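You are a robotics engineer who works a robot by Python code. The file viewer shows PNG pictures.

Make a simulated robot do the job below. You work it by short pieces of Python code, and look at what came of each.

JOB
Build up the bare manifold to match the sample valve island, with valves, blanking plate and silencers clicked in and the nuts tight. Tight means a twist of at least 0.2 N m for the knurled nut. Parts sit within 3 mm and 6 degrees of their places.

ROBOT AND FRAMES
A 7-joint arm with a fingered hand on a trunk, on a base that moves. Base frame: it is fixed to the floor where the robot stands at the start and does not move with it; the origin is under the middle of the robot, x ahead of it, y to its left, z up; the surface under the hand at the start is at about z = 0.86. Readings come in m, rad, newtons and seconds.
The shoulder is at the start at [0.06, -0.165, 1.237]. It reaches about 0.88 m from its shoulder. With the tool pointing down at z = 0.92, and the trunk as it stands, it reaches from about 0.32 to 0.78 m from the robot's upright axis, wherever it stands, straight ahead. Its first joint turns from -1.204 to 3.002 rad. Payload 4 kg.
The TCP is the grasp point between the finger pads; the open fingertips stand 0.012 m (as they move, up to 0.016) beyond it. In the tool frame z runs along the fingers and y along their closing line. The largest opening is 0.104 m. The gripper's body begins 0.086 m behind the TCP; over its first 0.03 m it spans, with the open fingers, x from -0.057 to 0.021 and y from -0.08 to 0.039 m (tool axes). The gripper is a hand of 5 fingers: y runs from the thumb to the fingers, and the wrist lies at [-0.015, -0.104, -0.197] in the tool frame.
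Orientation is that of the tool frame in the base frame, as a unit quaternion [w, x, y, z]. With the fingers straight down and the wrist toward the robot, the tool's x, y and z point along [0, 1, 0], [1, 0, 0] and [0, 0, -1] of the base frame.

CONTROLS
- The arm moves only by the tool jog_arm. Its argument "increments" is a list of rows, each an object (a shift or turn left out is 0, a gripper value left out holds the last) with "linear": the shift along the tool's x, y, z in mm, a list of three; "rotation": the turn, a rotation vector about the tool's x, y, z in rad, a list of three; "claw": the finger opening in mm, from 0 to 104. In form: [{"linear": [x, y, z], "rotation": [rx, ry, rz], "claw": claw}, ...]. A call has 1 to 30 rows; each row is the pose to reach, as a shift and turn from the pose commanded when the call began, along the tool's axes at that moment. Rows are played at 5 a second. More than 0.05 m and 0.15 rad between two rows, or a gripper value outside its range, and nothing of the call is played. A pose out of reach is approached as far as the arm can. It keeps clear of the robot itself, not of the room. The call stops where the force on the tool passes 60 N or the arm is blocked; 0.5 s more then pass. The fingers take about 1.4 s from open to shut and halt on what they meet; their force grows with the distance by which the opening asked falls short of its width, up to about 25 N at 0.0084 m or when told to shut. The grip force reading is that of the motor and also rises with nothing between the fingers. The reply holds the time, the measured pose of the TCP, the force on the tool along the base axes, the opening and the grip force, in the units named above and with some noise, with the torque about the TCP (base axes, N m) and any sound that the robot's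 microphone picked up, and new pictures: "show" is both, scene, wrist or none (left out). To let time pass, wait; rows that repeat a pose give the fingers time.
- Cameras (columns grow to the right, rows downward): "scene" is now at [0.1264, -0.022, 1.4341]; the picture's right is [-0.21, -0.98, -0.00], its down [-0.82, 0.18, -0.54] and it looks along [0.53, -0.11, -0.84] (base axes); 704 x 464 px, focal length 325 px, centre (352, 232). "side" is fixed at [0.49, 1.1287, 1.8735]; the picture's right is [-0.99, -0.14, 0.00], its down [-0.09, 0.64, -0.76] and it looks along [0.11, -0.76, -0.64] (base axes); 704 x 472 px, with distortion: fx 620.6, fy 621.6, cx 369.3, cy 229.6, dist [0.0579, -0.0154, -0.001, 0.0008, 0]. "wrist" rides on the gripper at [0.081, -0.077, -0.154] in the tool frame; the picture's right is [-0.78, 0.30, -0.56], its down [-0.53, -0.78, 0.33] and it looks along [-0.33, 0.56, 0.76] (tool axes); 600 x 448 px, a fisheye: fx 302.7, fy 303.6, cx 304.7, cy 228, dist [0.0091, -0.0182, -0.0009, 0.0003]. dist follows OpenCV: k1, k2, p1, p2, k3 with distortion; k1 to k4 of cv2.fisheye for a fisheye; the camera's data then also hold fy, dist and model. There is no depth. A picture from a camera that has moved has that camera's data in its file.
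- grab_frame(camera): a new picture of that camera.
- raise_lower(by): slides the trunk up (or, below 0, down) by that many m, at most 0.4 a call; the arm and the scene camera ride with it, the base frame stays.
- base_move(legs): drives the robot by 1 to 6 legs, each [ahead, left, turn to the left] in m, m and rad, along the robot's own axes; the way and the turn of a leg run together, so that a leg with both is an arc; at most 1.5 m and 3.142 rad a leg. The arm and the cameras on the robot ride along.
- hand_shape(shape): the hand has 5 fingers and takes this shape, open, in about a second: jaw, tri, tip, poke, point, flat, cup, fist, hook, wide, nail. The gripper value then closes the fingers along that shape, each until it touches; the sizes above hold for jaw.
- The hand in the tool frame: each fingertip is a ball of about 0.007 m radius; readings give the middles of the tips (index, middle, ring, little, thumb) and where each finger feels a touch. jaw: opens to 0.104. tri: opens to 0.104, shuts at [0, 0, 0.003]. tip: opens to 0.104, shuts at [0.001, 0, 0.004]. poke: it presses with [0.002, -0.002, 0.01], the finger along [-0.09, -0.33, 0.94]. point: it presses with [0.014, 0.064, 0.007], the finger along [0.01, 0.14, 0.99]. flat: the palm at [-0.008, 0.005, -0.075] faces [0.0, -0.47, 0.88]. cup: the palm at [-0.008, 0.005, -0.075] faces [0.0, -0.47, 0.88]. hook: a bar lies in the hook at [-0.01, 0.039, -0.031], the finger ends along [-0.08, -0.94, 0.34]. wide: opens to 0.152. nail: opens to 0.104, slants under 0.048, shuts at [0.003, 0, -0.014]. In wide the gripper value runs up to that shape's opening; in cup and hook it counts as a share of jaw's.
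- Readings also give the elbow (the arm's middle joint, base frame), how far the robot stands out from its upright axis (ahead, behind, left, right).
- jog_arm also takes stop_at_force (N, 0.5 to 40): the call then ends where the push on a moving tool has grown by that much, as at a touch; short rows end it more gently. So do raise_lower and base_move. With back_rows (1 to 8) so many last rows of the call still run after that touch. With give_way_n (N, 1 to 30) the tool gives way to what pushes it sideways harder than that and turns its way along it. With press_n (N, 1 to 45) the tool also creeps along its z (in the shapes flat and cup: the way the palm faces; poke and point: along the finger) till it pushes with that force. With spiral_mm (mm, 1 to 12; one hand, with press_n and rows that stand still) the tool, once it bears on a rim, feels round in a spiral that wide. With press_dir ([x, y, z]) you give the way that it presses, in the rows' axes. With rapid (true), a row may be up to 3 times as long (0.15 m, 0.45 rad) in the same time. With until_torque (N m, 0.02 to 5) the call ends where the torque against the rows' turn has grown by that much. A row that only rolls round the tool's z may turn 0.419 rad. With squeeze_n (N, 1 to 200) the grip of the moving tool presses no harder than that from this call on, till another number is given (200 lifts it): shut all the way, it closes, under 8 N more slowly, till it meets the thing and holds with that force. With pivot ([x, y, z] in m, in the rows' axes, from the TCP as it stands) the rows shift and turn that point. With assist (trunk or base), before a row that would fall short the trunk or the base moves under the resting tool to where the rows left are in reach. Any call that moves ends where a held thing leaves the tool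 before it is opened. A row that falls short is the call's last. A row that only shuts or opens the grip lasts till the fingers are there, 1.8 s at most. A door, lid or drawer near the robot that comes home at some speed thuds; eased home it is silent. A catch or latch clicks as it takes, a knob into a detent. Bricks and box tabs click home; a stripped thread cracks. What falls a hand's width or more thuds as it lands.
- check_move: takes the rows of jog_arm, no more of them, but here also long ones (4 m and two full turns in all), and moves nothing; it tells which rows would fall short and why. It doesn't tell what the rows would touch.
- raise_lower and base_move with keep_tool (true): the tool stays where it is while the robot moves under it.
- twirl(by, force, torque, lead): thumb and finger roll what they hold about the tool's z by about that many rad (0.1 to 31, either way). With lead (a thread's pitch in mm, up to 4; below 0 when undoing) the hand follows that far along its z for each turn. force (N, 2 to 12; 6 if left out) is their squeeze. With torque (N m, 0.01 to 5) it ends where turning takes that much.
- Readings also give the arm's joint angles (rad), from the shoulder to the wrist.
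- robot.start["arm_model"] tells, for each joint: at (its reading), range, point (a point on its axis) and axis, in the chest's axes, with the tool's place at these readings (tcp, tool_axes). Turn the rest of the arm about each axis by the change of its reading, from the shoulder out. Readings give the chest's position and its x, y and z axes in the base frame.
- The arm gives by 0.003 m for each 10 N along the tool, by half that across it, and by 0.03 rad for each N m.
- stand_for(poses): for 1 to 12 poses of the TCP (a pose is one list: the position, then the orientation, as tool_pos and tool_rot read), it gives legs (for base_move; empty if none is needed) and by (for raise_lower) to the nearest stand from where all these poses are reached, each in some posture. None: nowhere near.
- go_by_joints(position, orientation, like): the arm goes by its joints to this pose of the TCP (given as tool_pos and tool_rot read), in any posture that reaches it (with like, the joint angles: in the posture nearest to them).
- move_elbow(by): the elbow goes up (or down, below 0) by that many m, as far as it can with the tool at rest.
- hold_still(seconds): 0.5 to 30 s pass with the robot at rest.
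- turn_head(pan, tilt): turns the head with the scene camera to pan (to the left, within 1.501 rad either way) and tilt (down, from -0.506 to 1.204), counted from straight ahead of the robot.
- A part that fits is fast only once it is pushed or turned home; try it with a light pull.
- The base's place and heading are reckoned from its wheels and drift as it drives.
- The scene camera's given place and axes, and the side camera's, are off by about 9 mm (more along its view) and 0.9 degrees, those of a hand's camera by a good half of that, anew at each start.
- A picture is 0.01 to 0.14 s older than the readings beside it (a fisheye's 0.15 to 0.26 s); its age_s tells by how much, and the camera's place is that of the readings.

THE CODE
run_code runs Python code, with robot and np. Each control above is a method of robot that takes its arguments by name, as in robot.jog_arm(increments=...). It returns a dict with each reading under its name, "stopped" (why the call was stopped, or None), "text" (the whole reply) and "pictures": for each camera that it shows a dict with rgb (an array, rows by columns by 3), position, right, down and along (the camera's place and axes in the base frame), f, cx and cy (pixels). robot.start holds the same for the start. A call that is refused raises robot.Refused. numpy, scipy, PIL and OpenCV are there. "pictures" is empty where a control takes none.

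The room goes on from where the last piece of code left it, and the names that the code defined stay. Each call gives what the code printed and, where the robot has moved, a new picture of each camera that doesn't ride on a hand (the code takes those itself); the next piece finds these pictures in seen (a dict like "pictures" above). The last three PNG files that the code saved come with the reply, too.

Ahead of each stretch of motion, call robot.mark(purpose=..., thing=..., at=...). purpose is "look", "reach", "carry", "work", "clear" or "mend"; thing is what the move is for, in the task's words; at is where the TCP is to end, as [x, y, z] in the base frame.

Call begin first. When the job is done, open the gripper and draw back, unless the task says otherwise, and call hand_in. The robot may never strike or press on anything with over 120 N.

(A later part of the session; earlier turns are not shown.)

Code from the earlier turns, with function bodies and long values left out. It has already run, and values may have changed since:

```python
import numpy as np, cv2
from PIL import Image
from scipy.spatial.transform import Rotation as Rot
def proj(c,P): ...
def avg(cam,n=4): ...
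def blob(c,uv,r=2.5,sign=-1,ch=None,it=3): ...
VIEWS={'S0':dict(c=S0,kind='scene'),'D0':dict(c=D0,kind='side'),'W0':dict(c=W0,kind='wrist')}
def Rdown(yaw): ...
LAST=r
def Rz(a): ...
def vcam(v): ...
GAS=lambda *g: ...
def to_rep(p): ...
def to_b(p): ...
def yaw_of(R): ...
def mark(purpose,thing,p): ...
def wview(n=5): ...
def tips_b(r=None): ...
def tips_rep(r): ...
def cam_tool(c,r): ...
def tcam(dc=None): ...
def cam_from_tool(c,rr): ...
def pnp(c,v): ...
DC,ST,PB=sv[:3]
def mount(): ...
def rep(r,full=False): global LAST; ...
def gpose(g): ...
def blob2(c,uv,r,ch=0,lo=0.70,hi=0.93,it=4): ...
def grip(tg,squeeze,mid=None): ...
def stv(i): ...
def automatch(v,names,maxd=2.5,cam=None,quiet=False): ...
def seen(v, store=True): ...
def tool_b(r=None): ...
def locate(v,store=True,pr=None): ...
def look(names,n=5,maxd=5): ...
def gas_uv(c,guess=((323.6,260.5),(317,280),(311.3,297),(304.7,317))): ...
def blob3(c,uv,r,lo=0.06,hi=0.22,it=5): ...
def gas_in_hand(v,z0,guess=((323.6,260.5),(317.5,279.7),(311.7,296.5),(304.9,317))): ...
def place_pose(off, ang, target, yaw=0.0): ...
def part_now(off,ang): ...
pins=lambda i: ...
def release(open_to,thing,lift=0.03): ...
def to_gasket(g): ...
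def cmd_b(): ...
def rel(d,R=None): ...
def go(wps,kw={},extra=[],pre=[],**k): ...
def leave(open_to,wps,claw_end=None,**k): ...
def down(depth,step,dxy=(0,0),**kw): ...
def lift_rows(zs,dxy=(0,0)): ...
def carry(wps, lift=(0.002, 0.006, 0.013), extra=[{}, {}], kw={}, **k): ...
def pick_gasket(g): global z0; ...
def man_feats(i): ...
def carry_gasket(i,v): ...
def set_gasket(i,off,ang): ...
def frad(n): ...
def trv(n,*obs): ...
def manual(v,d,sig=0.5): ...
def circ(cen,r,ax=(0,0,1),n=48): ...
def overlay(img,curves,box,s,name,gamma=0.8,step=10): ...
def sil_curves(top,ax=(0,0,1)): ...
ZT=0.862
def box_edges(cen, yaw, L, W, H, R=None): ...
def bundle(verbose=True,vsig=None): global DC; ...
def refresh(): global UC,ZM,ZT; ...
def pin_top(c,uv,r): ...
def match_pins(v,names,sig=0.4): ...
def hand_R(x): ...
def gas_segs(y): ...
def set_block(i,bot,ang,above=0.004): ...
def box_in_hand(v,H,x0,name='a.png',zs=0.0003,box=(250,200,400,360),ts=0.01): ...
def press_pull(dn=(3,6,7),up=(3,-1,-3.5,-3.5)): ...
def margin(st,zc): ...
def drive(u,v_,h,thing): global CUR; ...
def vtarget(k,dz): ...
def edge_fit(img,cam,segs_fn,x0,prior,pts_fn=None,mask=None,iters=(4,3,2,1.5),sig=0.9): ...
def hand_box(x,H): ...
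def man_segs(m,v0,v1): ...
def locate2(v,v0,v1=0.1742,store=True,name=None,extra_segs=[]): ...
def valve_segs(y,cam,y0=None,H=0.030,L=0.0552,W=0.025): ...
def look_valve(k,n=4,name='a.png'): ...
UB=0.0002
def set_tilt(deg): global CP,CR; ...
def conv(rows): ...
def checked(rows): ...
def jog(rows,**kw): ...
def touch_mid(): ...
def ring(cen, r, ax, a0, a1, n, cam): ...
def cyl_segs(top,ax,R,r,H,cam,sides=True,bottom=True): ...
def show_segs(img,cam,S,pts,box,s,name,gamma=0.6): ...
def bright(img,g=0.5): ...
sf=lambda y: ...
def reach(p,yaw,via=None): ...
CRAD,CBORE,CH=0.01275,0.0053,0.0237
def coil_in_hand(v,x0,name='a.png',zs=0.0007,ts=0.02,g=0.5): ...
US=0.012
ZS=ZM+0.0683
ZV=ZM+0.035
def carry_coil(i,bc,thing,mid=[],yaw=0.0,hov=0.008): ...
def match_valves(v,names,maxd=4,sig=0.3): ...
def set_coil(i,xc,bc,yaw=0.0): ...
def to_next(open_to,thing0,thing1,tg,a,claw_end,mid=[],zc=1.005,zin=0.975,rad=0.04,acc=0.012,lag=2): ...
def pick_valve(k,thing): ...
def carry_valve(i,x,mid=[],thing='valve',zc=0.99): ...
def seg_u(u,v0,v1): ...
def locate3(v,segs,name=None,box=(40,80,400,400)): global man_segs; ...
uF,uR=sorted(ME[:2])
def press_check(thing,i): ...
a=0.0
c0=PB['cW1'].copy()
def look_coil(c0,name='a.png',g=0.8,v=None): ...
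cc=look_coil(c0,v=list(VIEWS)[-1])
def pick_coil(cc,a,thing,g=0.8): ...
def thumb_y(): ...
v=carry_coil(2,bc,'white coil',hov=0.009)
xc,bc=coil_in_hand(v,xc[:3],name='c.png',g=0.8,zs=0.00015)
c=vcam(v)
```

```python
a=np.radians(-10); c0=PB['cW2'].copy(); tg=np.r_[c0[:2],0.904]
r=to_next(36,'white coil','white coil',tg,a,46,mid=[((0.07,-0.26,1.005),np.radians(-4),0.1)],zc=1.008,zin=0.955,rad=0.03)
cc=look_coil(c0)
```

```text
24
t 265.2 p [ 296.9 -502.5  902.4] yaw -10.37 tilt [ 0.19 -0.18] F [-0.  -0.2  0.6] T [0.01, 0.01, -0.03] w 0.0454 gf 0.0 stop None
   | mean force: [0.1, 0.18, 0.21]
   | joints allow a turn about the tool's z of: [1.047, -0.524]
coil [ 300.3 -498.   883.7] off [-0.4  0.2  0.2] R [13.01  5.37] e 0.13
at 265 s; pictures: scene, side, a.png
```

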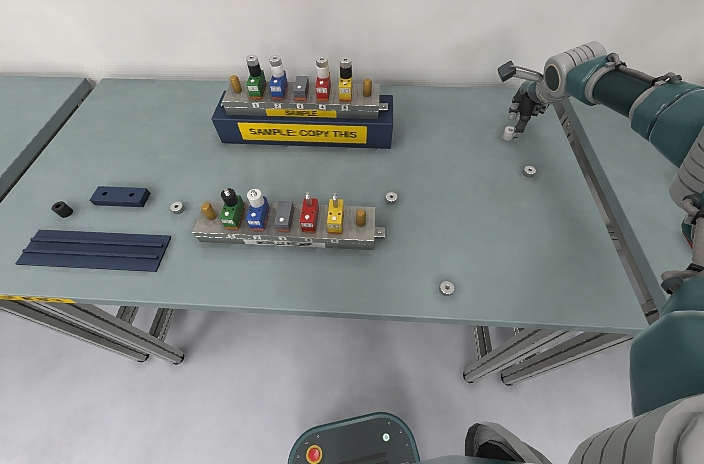

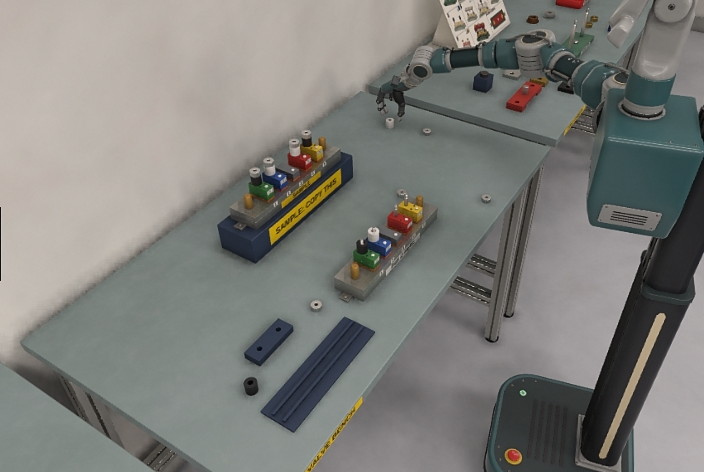

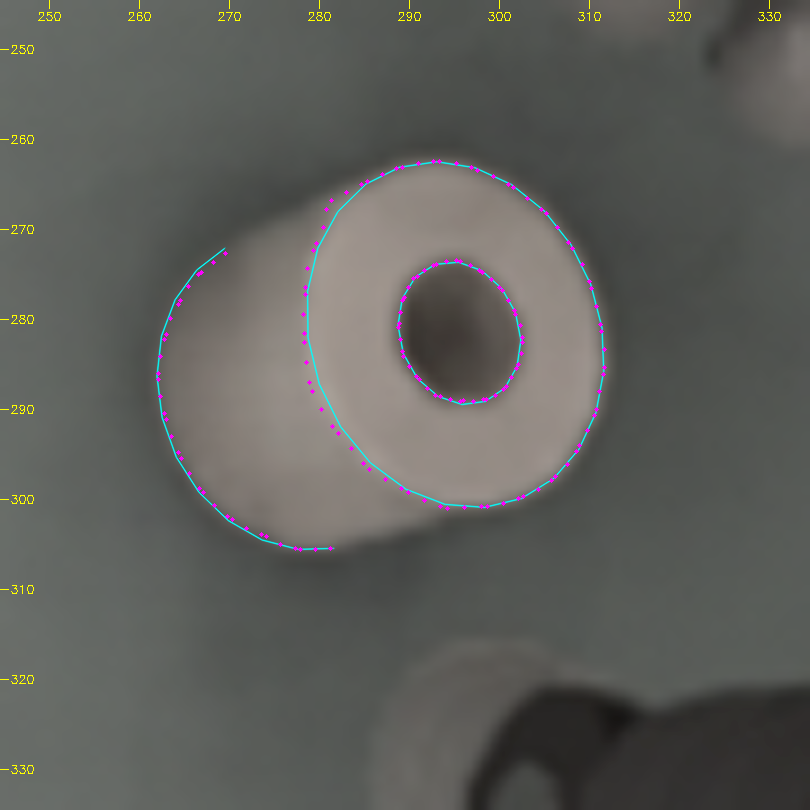

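```python
def pick_coil(cc,a,thing,g=0.8):
    tg=np.r_[cc[:2],cc[2]-0.005]; mark('reach',thing,tg)
    go([(tg+[0,0,0.018],a,0.005),(tg,a)],vmax=0.009,acc=0.006,extra=[{'claw':36},{'claw':0},{},{}],kw=dict(squeeze_n=12))
    print([l for l in LAST['text'].split('\n') if l.startswith('fingertips')],'thumb says y',thumb_y()+0.01285)
    v=wview(4); return coil_in_hand(v,[0,0,tool_b()[0][2]-cc[2]],g=g,zs=0.00015)
xc,bc=pick_coil(cc,a,'white coil')
```

```text
t 269.0 p [ 300.3 -496.2  879.1] yaw -10.35 tilt [ 0.12 -0.18] F [ 0.5 -0.4  0.1] T [0.0, -0.02, -0.01] w 0.0185 gf 8.8 stop None
   | mean force: [0.01, 0.29, 0.24]
   | touch: [[0.0046, 0.0112, 0.0035], [-0.0067, 0.0119, 0.0035], -, -, [0.0002, -0.0123, 0.0033]]
   | joints allow a turn about the tool's z of: [0.873, -0.175]
['fingertips: [[0.0079, 0.0147, 0.0041], [-0.0082, 0.0173, 0.004], [-0.0252, -0.0069, -0.06], [-0.0366, -0.007, -0.0664], [0.0015, -0.017, 0.0024]]'] thumb says y 0.0005500000000000001
coil top [-0.43  0.2  -4.61] tilt [0.06 0.27] bottom [-0.46  0.09 19.08] e 0.16 142
at 269 s; pictures: scene, side, a.png
```

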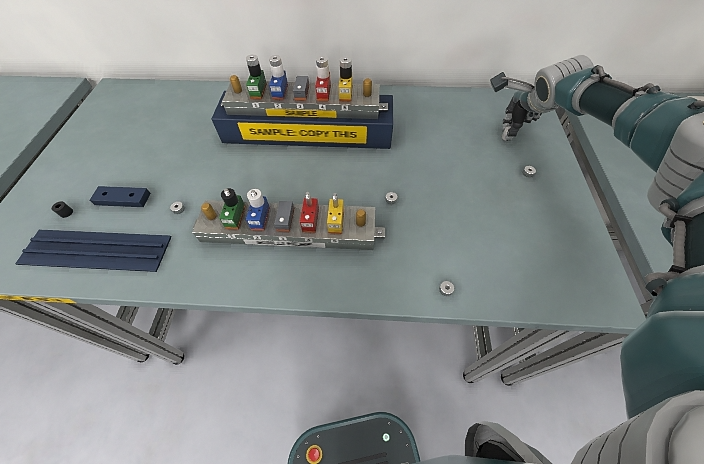

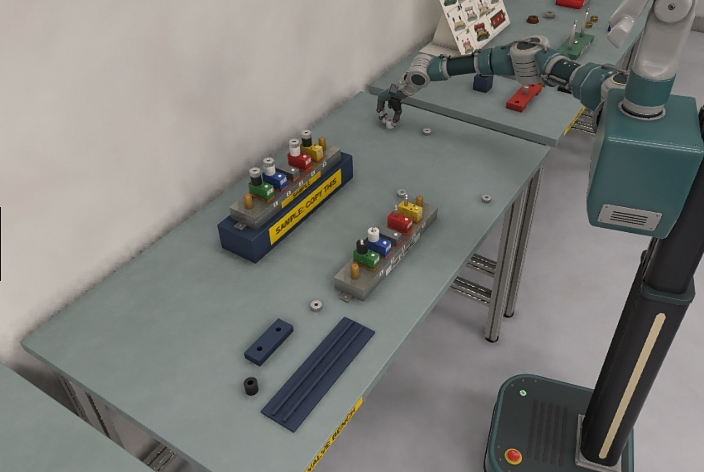

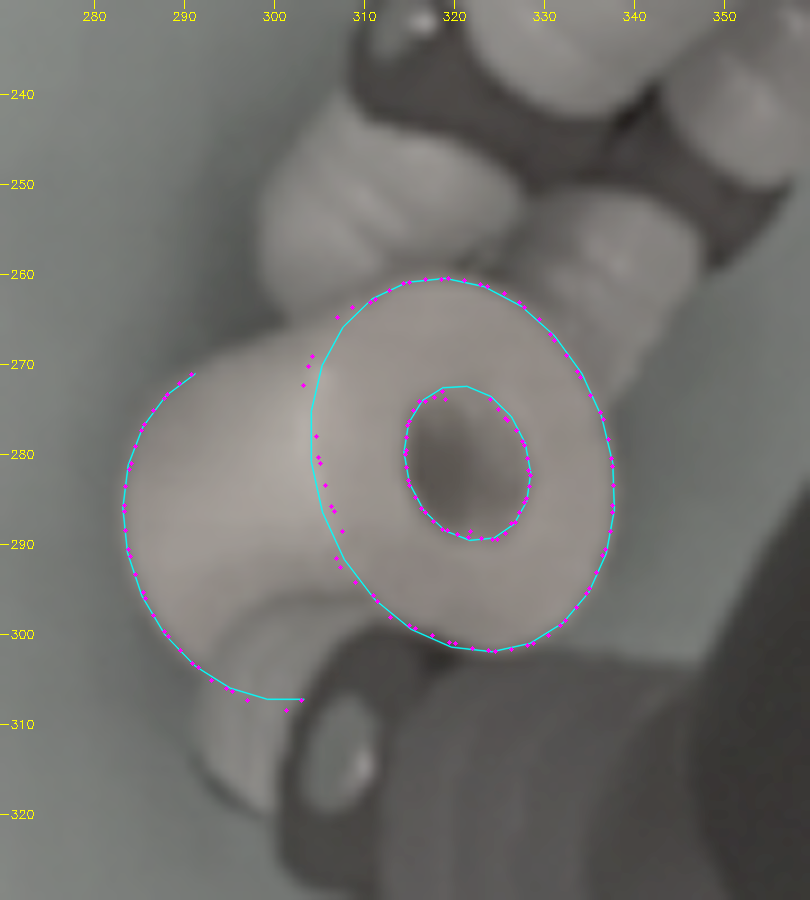

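```python
def carry_coil(i,bc,thing,mid=[],yaw=0.0,hov=0.009,z0=1.012):
    p,R=tool_b(); tp,tR=place_pose(bc,0,(UB+US,stv(i),ZS+hov),yaw)
    mark('carry',thing,tp-[0,0,ZS+hov-ZV])
    carry([(np.r_[p[:2],z0],yaw_of(R),0.05)]+mid+[(np.r_[tp[:2],1.018],tR,0.02),(tp,tR)],acc=0.012,lift=(0.003,0.009,0.02))
    assert not LAST['stopped']
    return wview(5)
v=carry_coil(4,bc,'white coil',mid=[((0.08,-0.27,1.015),np.radians(-3),0.1)],z0=0.96)
xc,bc=coil_in_hand(v,xc[:3]+[0,0,0.0003],name='c.png',g=0.8,zs=0.00015); print(thumb_y()+0.01285)
c=vcam(v); Image.fromarray(c['rgb']).resize((1200,896)).save('b.png')
match_valves(v,['va1','vb1','vd1','va2','vb2','vd2','va4','vb4','vd4','vd5'],maxd=6)
locate3(v,[seg_u(uF,-0.12,0.0),seg_u(uF,0.0,0.12),seg_u(uR,0.012,0.03),seg_u(uR,-0.03,-0.015)],name='a.png')
print(part_now(bc,0),part_now(xc[:3],0),'target',UB+US,stv(4),ZS)
```

```text
t 274.5 p [ 13.8 -49.9 993.3] yaw -0.18 tilt [-0.12  0.13] F [-0.4  0.1 -0.2] T [0.02, 0.01, 0.0] w 0.0185 gf 12.7 stop None
   | mean force: [-0.02, -0.04, -0.25]
   | touch: [[0.0059, 0.0109, 0.0024], [-0.0071, 0.0118, 0.0043], -, -, [-0.0006, -0.011, 0.0029]]
   | joints allow a turn about the tool's z of: [1.571, -4.363]
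coil top [-1.16  0.85 -4.34] tilt [-2.52  0.58] bottom [-0.12  0.61 19.34] e 0.21 141
0.001850000000000001
W71 seen [ 12.4 -51.5 993.1] yaw -0.00 tilt [-0.17  0.08] n 10 rms 0.34 d [ 0.8  1.4 -0.3  0.9 -0.8 -3.1]
{'va1': [0.4, -0.1], 'vb1': [0.2, -0.1], 'vd1': [-1.0, 0.4], 'va2': [0.3, -0.0], 'vb2': [0.0, -0.2], 'vd2': [-0.4, 0.6], 'va4': [-0.1, -0.1], 'vb4': [-0.0, -0.1], 'vd4': [-0.3, 0.1], 'vd5': [0.2, 0.4]}
W71 seen2 [ 12.5 -51.5 992.9] yaw -0.03 tilt [-0.16  0.11] edge 0.15 n 94 pts 0.34 d [ 0.8  1.4 -0.1  0.8 -0.9 -2.5]
(array([ 0.013 , -0.0516,  0.9736]), np.float64(-0.0288766696389413)) (array([ 0.0133, -0.0527,  0.9972]), np.float64(-0.0288766696389413)) target 0.0122 -0.04987693554239805 0.9635674449656796
at 275 s; pictures: scene, side, c.png, b.png, a.png
```

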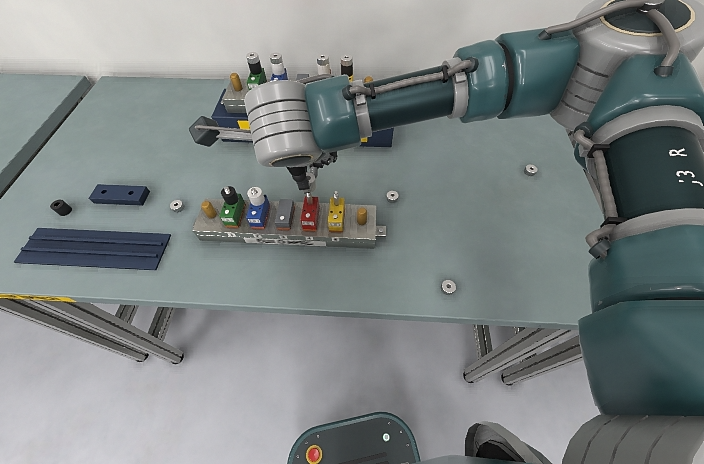

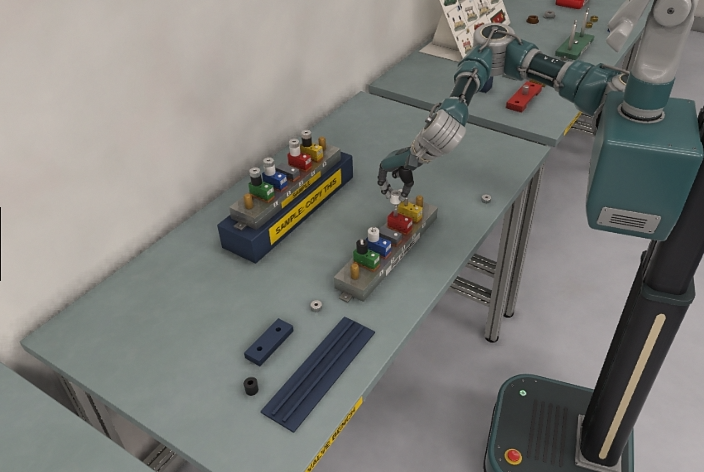

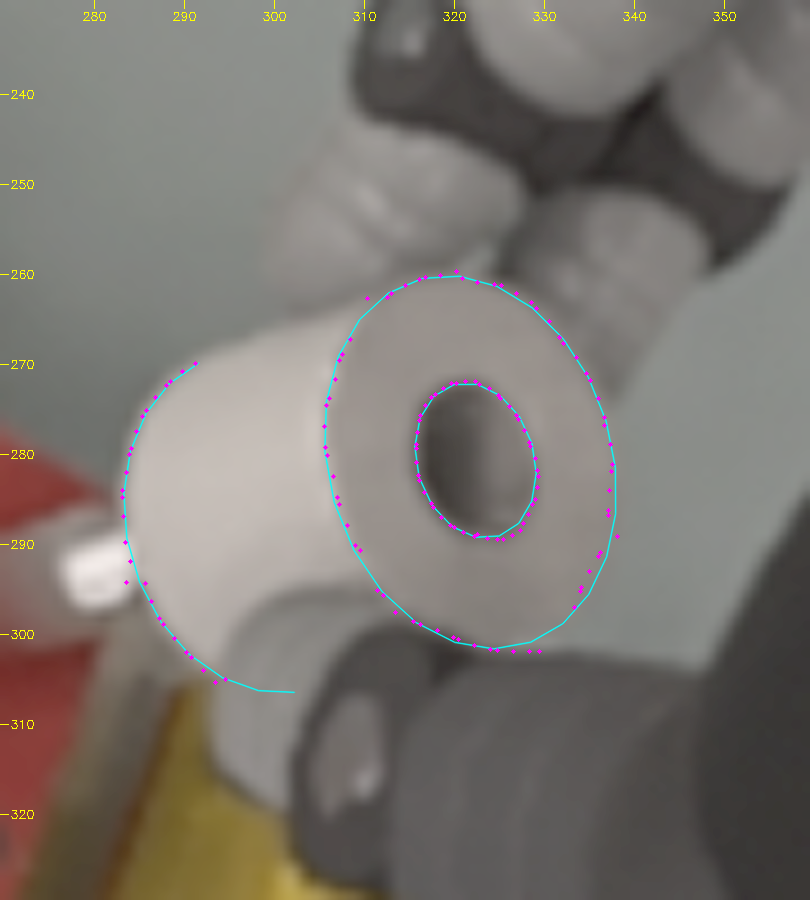

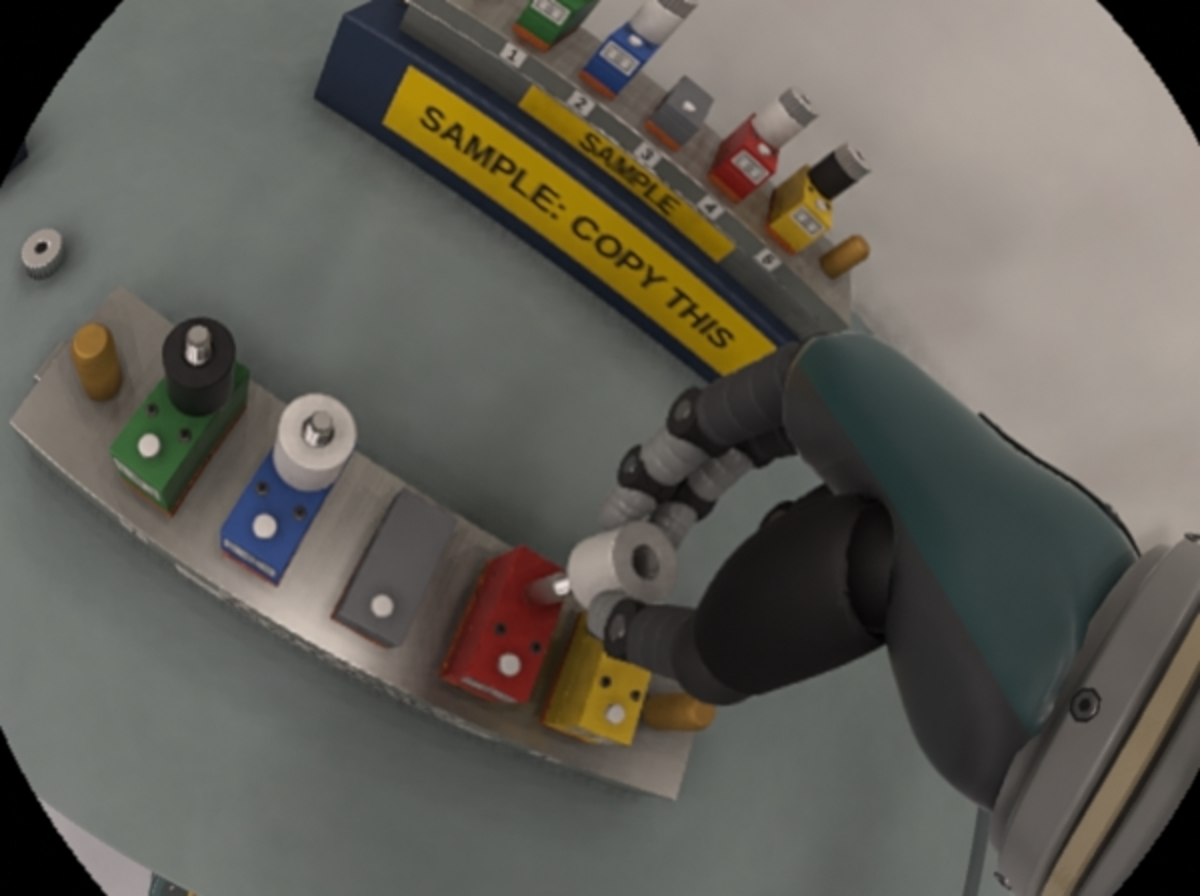

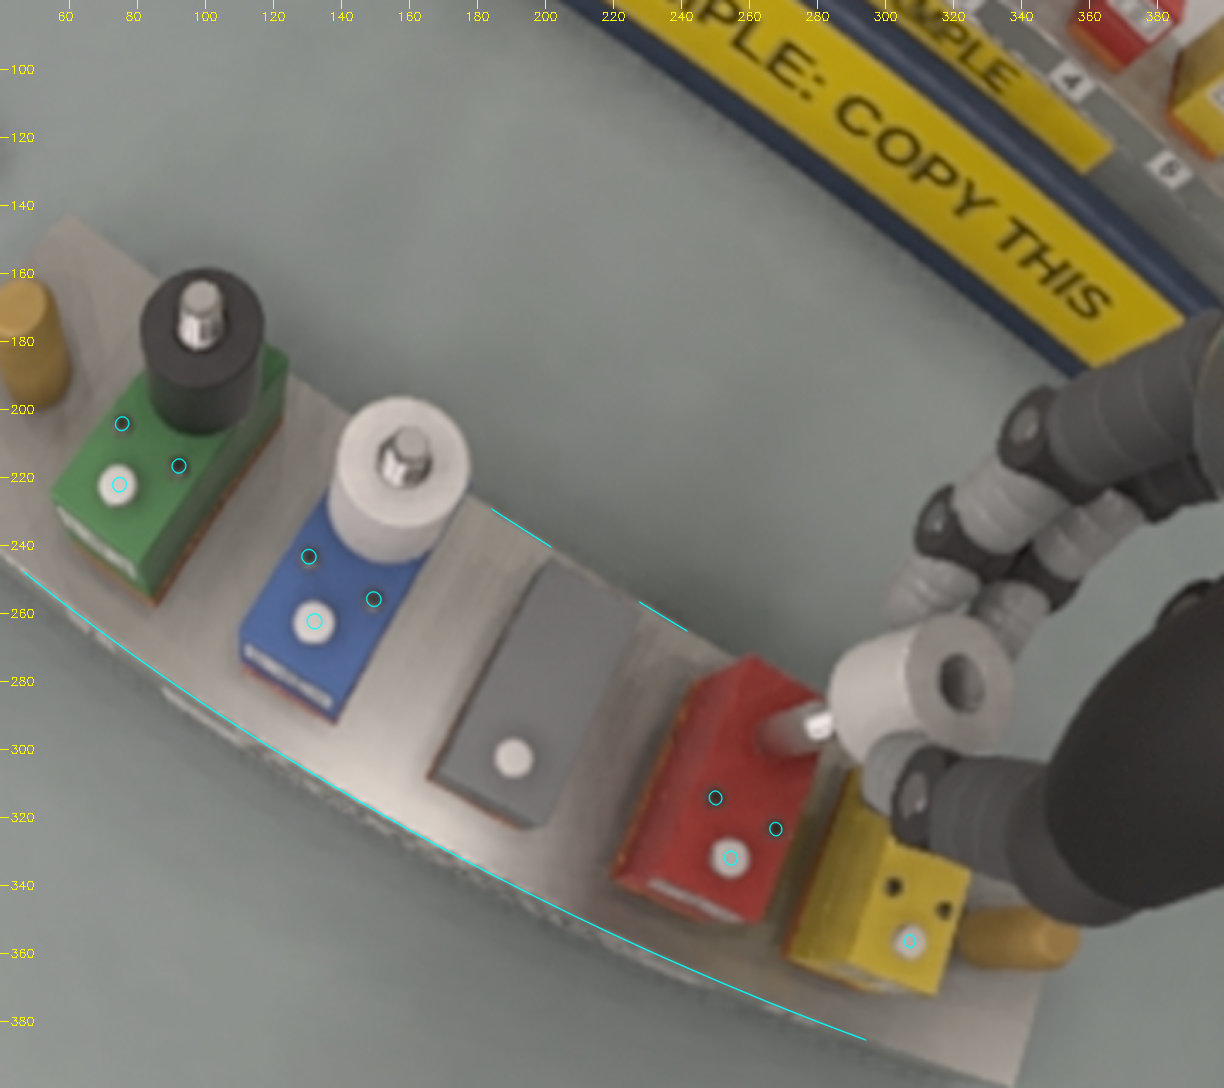

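```python
c=vcam(v)
_=overlay(c,[proj(c,circ((UB+US,stv(i),z),rr)) for i in (1,2) for z,rr in ((ZV,CRAD),(ZV+CH,CRAD),(ZS,0.003))],(60,140,200,270),8,'c.png',gamma=0.9)
h=set_coil(4,xc,bc)
Image.fromarray(avg('wrist',2)['rgb']).resize((1200,896)).save('a.png')
```

```text
t 277.6 p [ 12.1 -47.8 950.9] yaw -0.05 tilt [-0.09  0.09] F [-0.5 -0.   0. ] T [0.0, 0.01, -0.01] w 0.0176 gf 12.1 stop stopped in row 12: the force on the tool changed by as much as was asked; the commanded pose now lies on the row's line, as far along as the tool got
   | touch: [[0.006, 0.0107, 0.0048], [-0.0067, 0.0128, 0.0035], -, -, [-0.0015, -0.0115, 0.0038]]
   | joints allow a turn about the tool's z of: [1.396, -4.363]
   | stopped in row 12: the force on the tool changed by as much as was asked; the commanded pose now lies on the row's line, as far along as the tool got
coil bottom over valve 1.2918206593309778
at 278 s; pictures: scene, side, c.png, a.png
```

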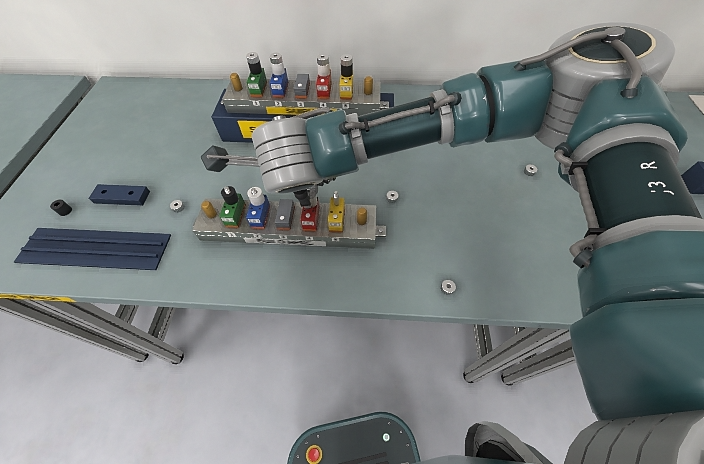

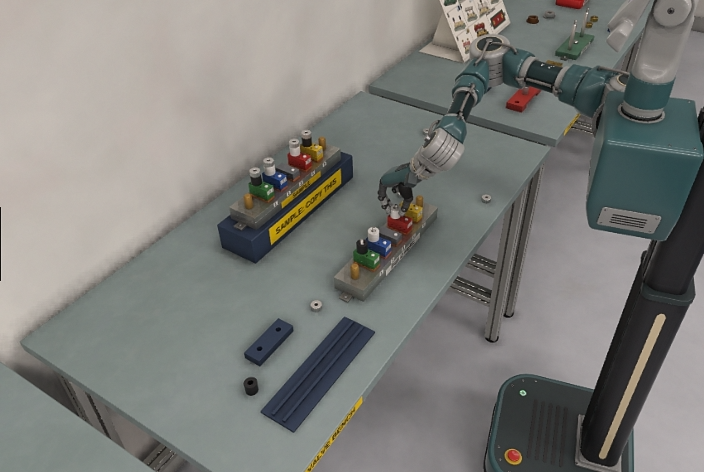

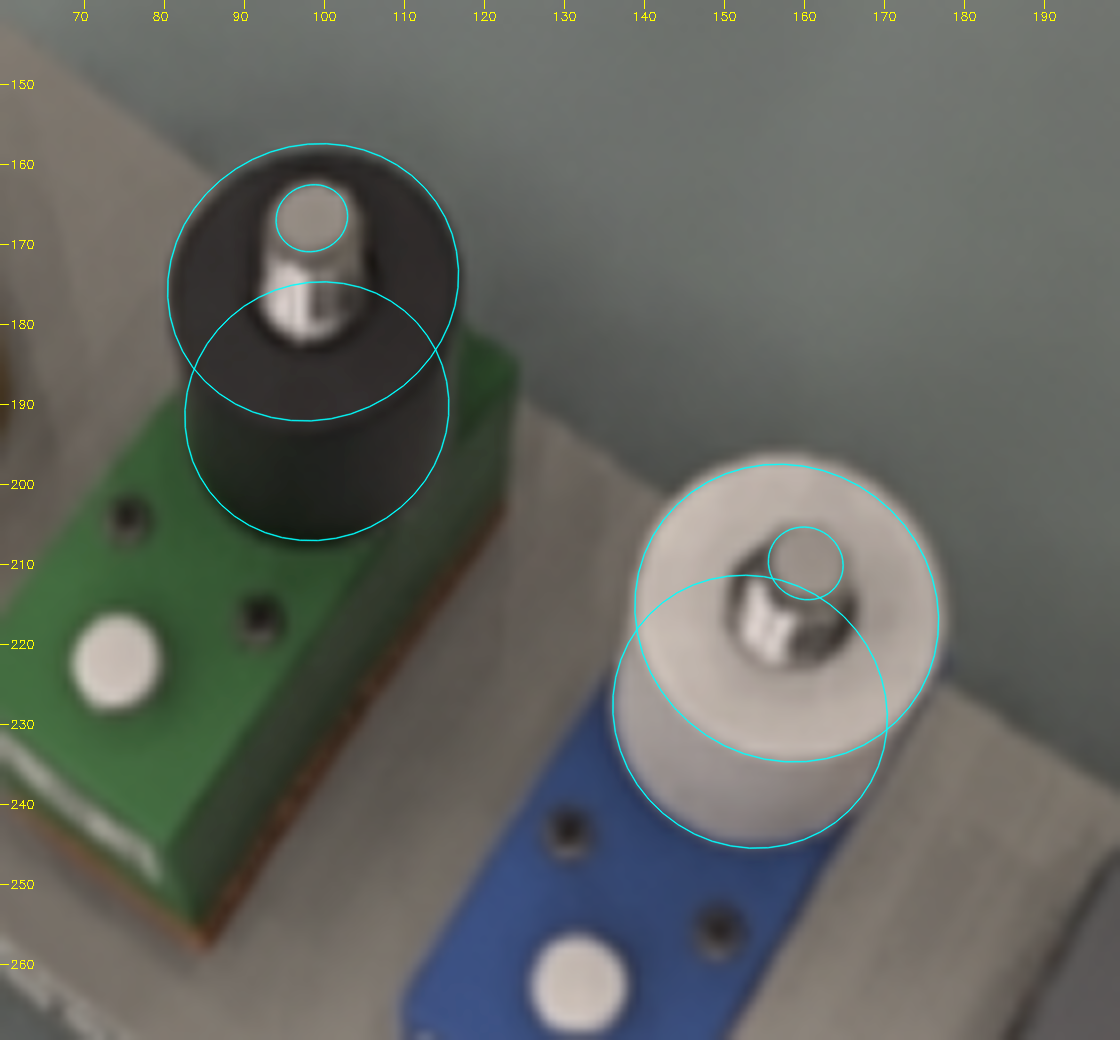

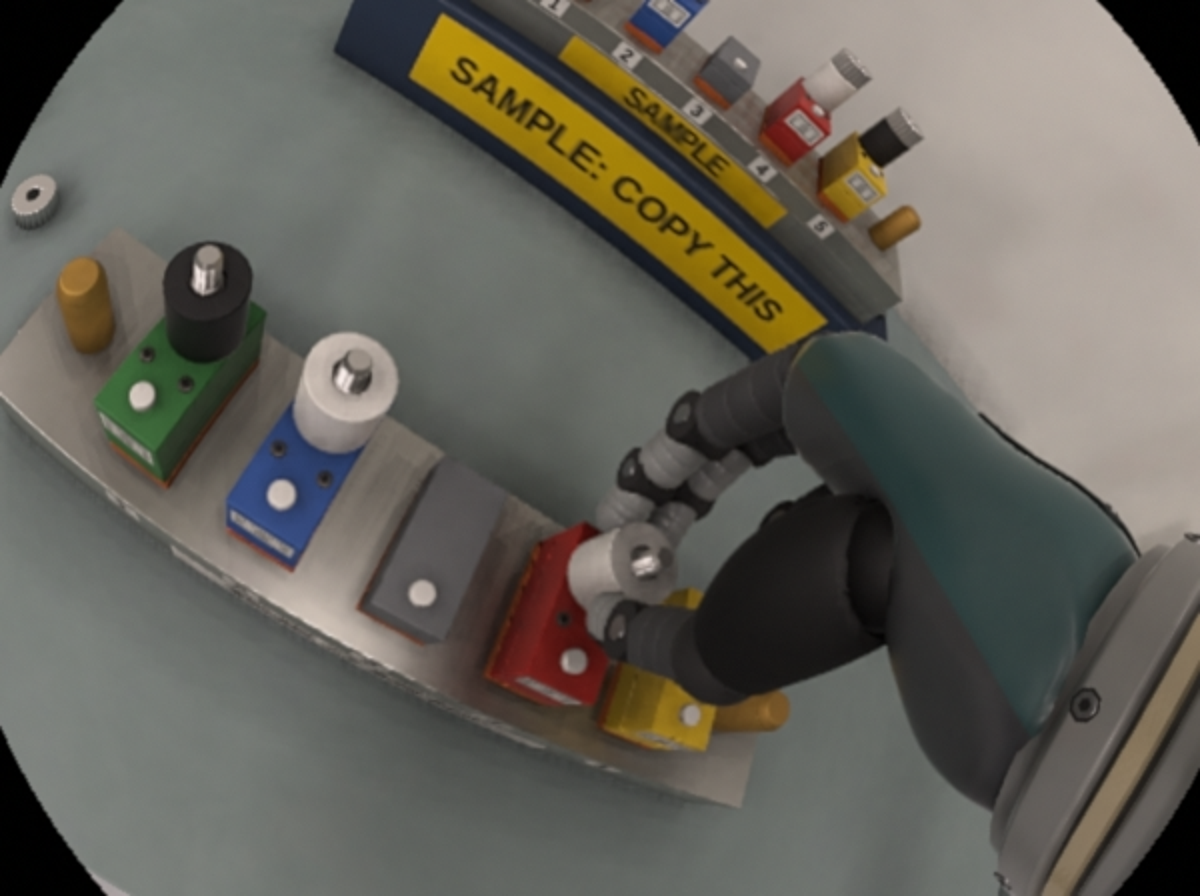

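```python
def reach(p,yaw):
    p0,R0_=cmd_b(); rows=[]; y0=np.degrees(yaw_of(R0_)); p=np.array(p)
    P=[np.r_[p0[:2],1.01]]+[np.r_[p0[:2]+(p[:2]-p0[:2])*t,1.01] for t in (0.25,0.5,0.75,1)]+[np.r_[p[:2],0.93],p]
    for q,t in zip(P,(0,.25,.5,.75,1,1,1)):
        Rt=Rdown(np.radians(y0+(yaw-y0)*t)); rows.append({'linear':list(R0_.T@(q-p0)*1000),'rotation':list(Rot.from_matrix(R0_.T@Rt).as_rotvec())})
    return robot.check_move(increments=conv(rows))['text'].split('\n')[0][:230]
for n in ('nA','nB','nC','nD','cK1'):
    for yw in (-60,-30,0,30,60,90): print(n,yw,reach(np.r_[PB[n][:2],0.872 if n[0]=='n' else 0.879],yw))
```

```text
nA -60 would fall short: row 4, 5, 6, 7 (row 4: joint 2 at its end (1 is at the shoulder); short by 0.011 m and 0.035 rad; no clear posture reaches the last pose from here; it does with the base 0.141 m ahead and 0.141 to the left; with 
nA -30 would fall short: row 5, 6, 7 (row 5: joint 2 at its end (1 is at the shoulder); short by 0.052 m and 0.105 rad; no clear posture reaches the last pose from here; it does with the base 0.071 m ahead and 0.071 to the left; with ass
nA 0 would fall short: row 5, 6, 7 (row 5: joint 2 at its end (1 is at the shoulder); short by 0.007 m and 0.0 rad; no clear posture reaches the last pose from here; it does with the base 0.1 m ahead and 0.0 to the left; it does with t
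nA 30 every row is in reach
nA 60 every row is in reach
nA 90 every row is in reach
nB -60 every row is in reach
nB -30 every row is in reach
nB 0 every row is in reach
nB 30 every row is in reach
nB 60 every row is in reach
nB 90 every row is in reach
nC -60 would fall short: row 5, 6 (row 5: joint 4 at its end (1 is at the shoulder); short by 0.037 m and 0.122 rad; another posture of the arm reaches the last pose; with assist the robot looks for a place from which the rows are in rea
nC -30 would fall short: row 4, 5, 6, 7 (row 4: joint 4 at its end (1 is at the shoulder); short by 0.024 m and 0.035 rad; the last pose is in reach with the trunk moved by 0.05 m; with assist the robot looks for a place from which the r
nC 0 would fall short: row 4, 5, 6, 7 (row 4: joint 4 at its end (1 is at the shoulder); short by 0.045 m and 0.0 rad; the last pose is in reach with the trunk moved by 0.05 m; with assist the robot looks for a place from which the row
nC 30 would fall short: row 4, 5, 6, 7 (row 4: joint 4 at its end (1 is at the shoulder); short by 0.048 m and 0.087 rad; another posture of the arm reaches the last pose; with assist the robot looks for a place from which the rows are 
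nC 60 every row is in reach
nC 90 every row is in reach
nD -60 every row is in reach
nD -30 every row is in reach
nD 0 every row is in reach
nD 30 every row is in reach
nD 60 every row is in reach
nD 90 would fall short: row 6, 7 (row 6: the arm is stretched; short by 0.039 m and 0.0 rad; no clear posture reaches the last pose from here; it does with the base 0.1 m ahead and 0.0 to the left; it does with the tool turned by [-0.22
cK1 -60 would fall short: row 3, 4, 5, 6, 7 (row 3: joint 2 at its end (1 is at the shoulder); short by 0.026 m and 0.052 rad; no clear posture reaches the last pose from here; it does with the base 0.318 m ahead and 0.318 to the left; wi
cK1 -30 would fall short: row 3, 4, 5, 6, 7 (row 3: joint 2 at its end (1 is at the shoulder); short by 0.003 m and 0.0 rad; no clear posture reaches the last pose from here; it does with the base 0.318 m ahead and 0.318 to the left; with
cK1 0 would fall short: row 4, 5, 6, 7 (row 4: joint 2 at its end (1 is at the shoulder); short by 0.109 m and 0.0 rad; no clear posture reaches the last pose from here; it does with the base 0.212 m ahead and 0.212 to the left; with as
cK1 30 would fall short: row 4, 5, 6, 7 (row 4: joint 2 at its end (1 is at the shoulder); short by 0.08 m and 0.087 rad; no clear posture reaches the last pose from here; it does with the base 0.212 m ahead and 0.212 to the left; with a
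cK1 60 would fall short: row 4, 5, 6, 7 (row 4: joint 2 at its end (1 is at the shoulder); short by 0.053 m and 0.105 rad; no clear posture reaches the last pose from here; it does with the base 0.141 m ahead and 0.141 to the left; with 
cK1 90 would fall short: row 4, 5, 6, 7 (row 4: joint 2 at its end (1 is at the shoulder); short by 0.043 m and 0.122 rad; no clear posture reaches the last pose from here; it does with the base 0.141 m ahead and 0.141 to the left and th
at 278 s; pictures: scene, side
```

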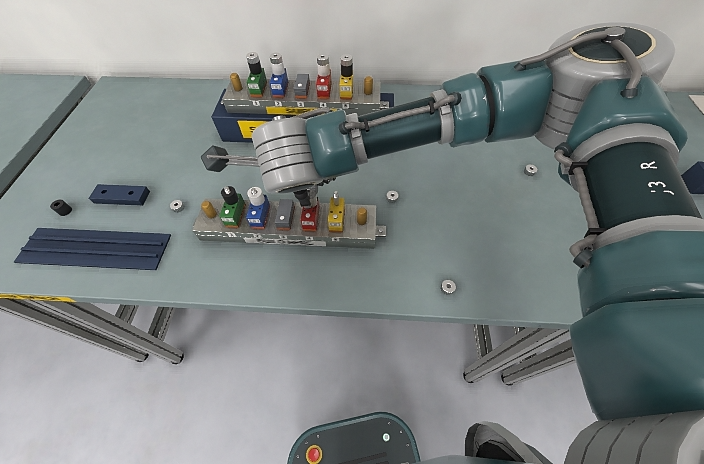

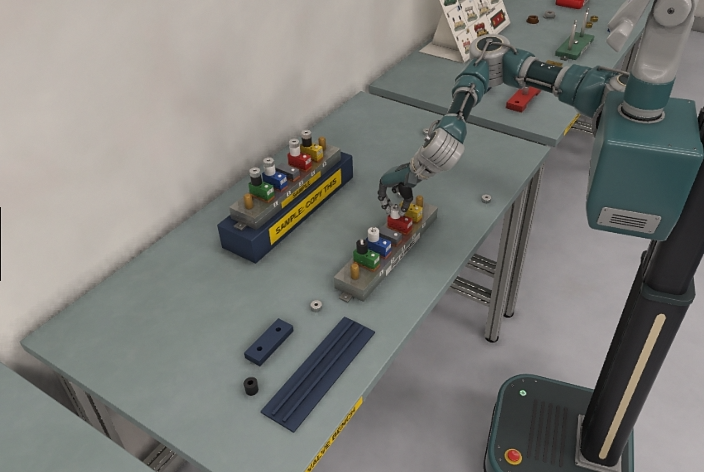

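```python
a=0.0; n0=PB['nB'].copy(); tg=np.r_[n0[:2],0.898]
r=to_next(36,'white coil','knurled nut',tg,a,36,zc=1.008,zin=1.0,rad=0.03,lag=0)
r=robot.hand_shape(shape='tip'); rep(r); print(r['text'])
v=wview(5); c=vcam(v)
Image.fromarray(c['rgb']).resize((1200,896)).save('b.png')
_=overlay(c,[proj(c,circ(n0,0.012)),proj(c,circ(n0,0.0035)),proj(c,circ(np.r_[n0[:2],ZT],0.012))],(250,245,330,325),12,'a.png',gamma=0.9)
```

```text
12
t 281.2 p [  89.  -208.8  898.7] yaw -0.04 tilt [-0.01  0.07] F [-0.1 -0.2  0.5] T [-0.01, 0.02, -0.01] w 0.0357 gf 0.0 stop None
   | joints allow a turn about the tool's z of: [1.92, -0.873]
t 282.1 p [  89.1 -208.6  899.1] yaw -0.04 tilt [0.01 0.09] F [ 0.2  1.1 -0.5] T [0.0, 0.02, 0.0] w 0.1021 gf 0.1 stop None
time: 282.1
tool_pos: [0.5908, -0.2134, 0.8991]
tool_rot: [-0.001, 0.844, 0.537, 0.0]
force: [0.6, 0.9, -0.5]
ft_torque: [0.0, 0.02, 0.0]
width: 0.1021
grasp_force: 0.1
shape: tip
fingertips: [[0.0027, 0.0568, 0.0032], [-0.0088, -0.0028, -0.0432], [-0.0251, -0.0075, -0.0547], [-0.0366, -0.0094, -0.0621], [0.0004, -0.0597, 0.0021]]
joint angles: [1.496, 0.929, -1.869, 1.955, 0.698, -1.173, 1.571]
elbow: [0.2784, -0.4015, 1.1985]
trunk travel left (down, up): [-0.718, 0.192]
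robot x, y, heading: [0.0794, 0.0643, -0.182]
stands out: [0.617, 0.24, 0.24, 0.502]
chest position: [0.0824, 0.0617, 1.2207]
chest axes: [[0.9845, -0.1755, -0.0025], [0.1755, 0.9845, 0.0029], [0.0019, -0.0033, 1.0]]
head pan, tilt: [-0.208, 0.998]
at 282 s; pictures: scene, side, b.png, a.png
```

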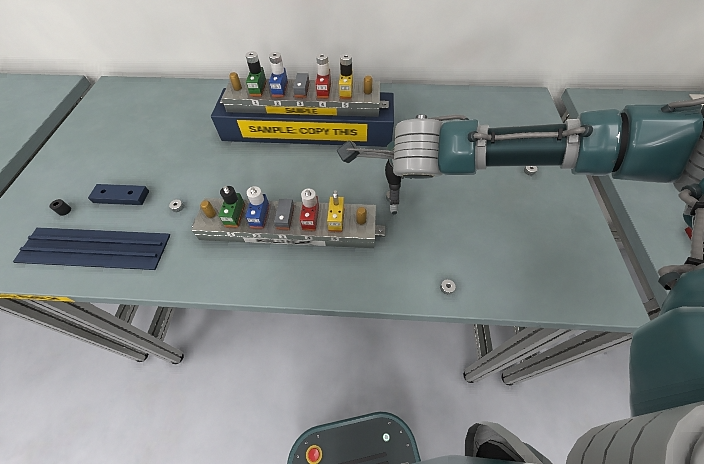

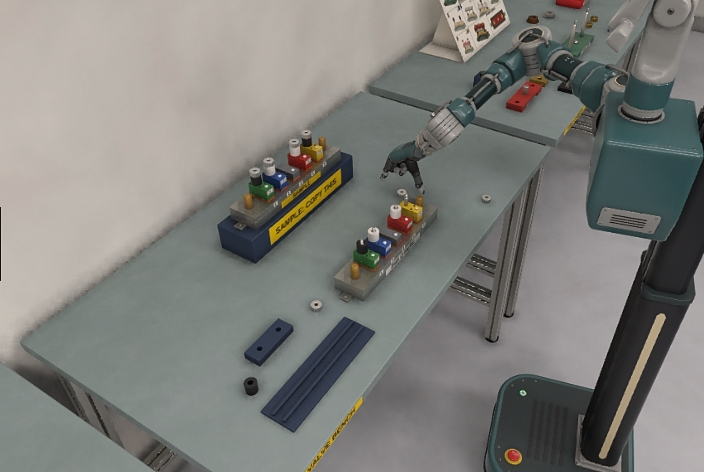

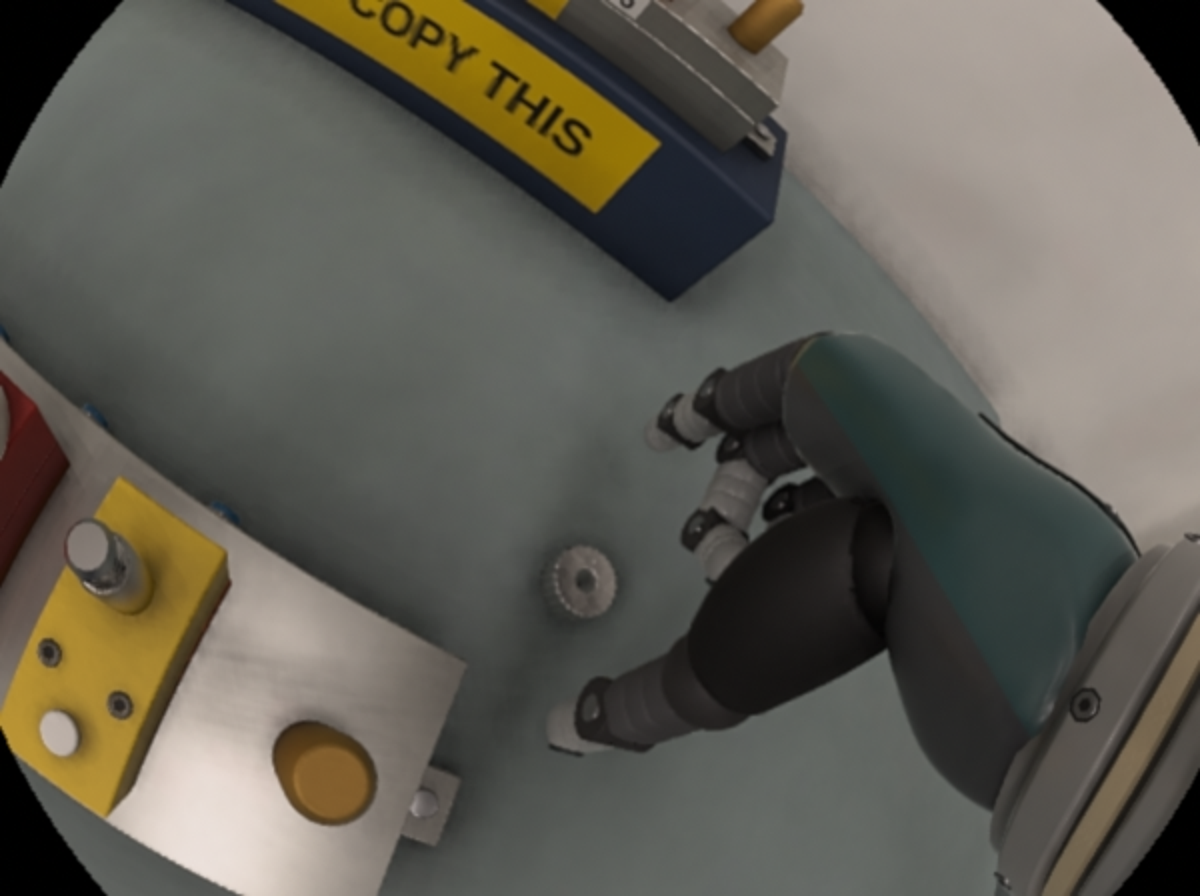

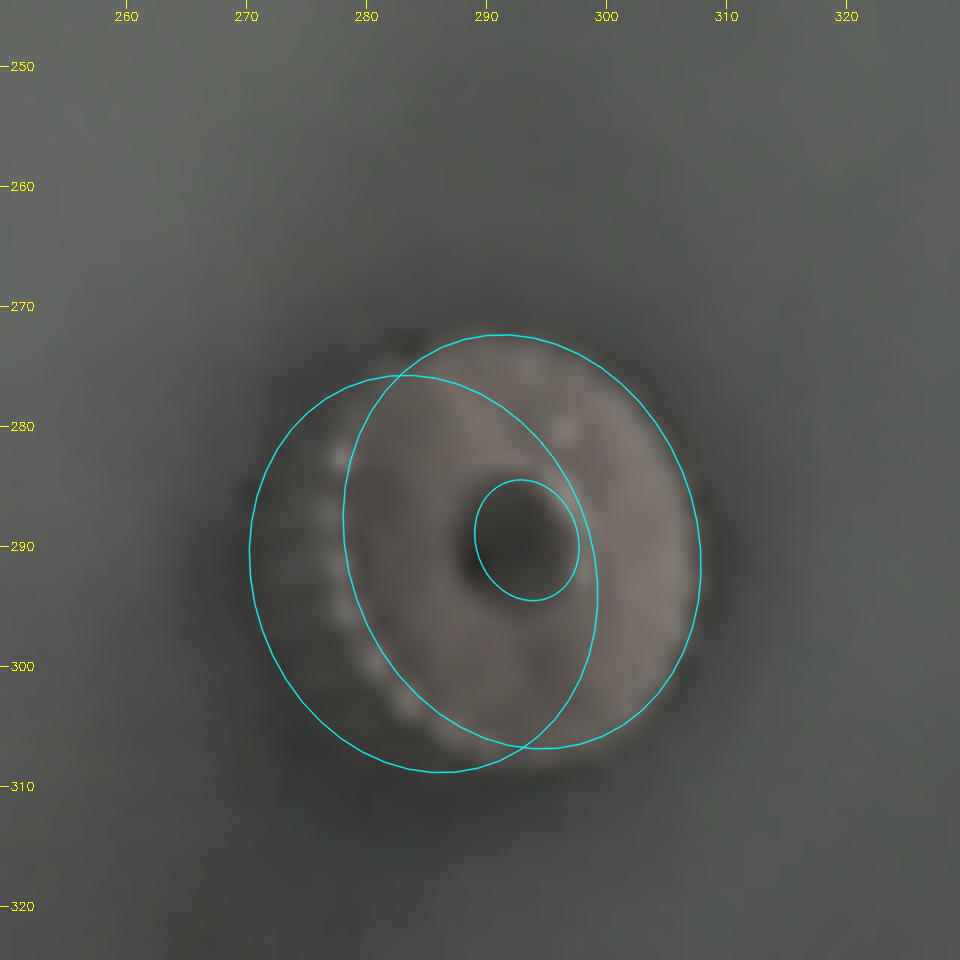

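```python
NR,NB_,NH=0.0123,0.0038,0.0113
def look_nut(n0,name='a.png',v=None,g=0.8):
    v=v or wview(5); c=vcam(v)
    sf=lambda y:cyl_segs(y[:3],(0,0,1),y[3],y[4],NH,c,sides=False,bottom=False)
    q=blob(c,proj(c,n0)[0],6,-1,None,it=1) if False else None
    y,pts,e=edge_fit(bright(c['rgb'],g),c,sf,[n0[0],n0[1],ZT+NH,NR,NB_],np.array([.004,.004,.0002,.0005,.0005]),iters=(5,3,2,1.5))
    print('nut',np.round(y[:3]*1000,1),'off',np.round((y[:3]-n0)*1000,1),'R',np.round(y[3:]*1000,2),'e %.2f'%e); show_segs(c['rgb'],c,sf(y),pts,(250,245,335,330),10,name,gamma=0.9); return y[:3]
nn=look_nut(n0,v=v)
def nut_in_hand(v,x0,name='c.png',zs=0.0002,ts=0.03,g=0.8,bottom=True):
    tc=tcam(); img=VIEWS[v]['c']['rgb']
    sf=lambda y:cyl_segs(y[:3],(y[3],y[4],-1),NR,NB_,NH,tc,sides=False,bottom=bottom)
    x,pts,e=edge_fit(bright(img,g),tc,sf,np.r_[x0,0,0][:5],np.array([.003,.003,zs,ts,ts]),iters=(4,3,2,1.5))
    ax=np.r_[x[3:],-1]; ax/=np.linalg.norm(ax); b=x[:3]-ax*NH
    print('nut top',np.round(x[:3]*1000,2),'tilt',np.round(np.degrees(x[3:]),2),'bottom',np.round(b*1000,2),'e %.2f'%e,len(pts))
    show_segs(img,tc,sf(x),pts,(275,240,355,320),11,name,gamma=0.9); return x,b
def pick_nut(nn,a,w0=104):
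    tg=np.r_[nn[:2],ZT+0.012]-Rdown(a)@[0.001,0,0]; mark('reach','knurled nut',tg)
    go([(tg+[0,0,0.014],a,0.005),(tg,a)],vmax=0.006,acc=0.005,claw=[(0,w0*0.8 if w0>50 else w0),(0.5,38),(1,34)],extra=[{'claw':31},{'claw':0},{},{}],kw=dict(squeeze_n=10))
    print([l for l in LAST['text'].split('\n') if l.startswith('fingertips')])
    v=wview(5); return nut_in_hand(v,[0.001,0,tool_b()[0][2]-nn[2]])
xn,bn=pick_nut(nn,a)
```

```text
nut [  86.8 -208.8  871.4] off [-0.9  0.8  0.2] R [12.49  3.87] e 0.12
t 284.9 p [  86.5 -211.2  871.6] yaw -0.09 tilt [0.26 0.19] F [0.9 0.1 2.7] T [-0.04, -0.05, 0.04] w 0.0236 gf 10.0 stop None
   | mean force: [0.62, -0.31, 2.47]
   | touch: [[0.0021, 0.0126, 0.0046], -, -, -, [0.0019, -0.0136, 0.0017]]
   | joints allow a turn about the tool's z of: [1.92, -0.873]
['fingertips: [[0.0006, 0.0155, 0.0037], [-0.0084, -0.0043, -0.0575], [-0.0256, -0.0066, -0.0639], [-0.0375, -0.0064, -0.0701], [-0.0005, -0.0181, 0.0019]]']
nut top [ 1.43 -0.68  0.25] tilt [-2.38 -0.05] bottom [ 1.9  -0.67 11.54] e 0.56 104
at 285 s; pictures: scene, side, a.png, c.png
```

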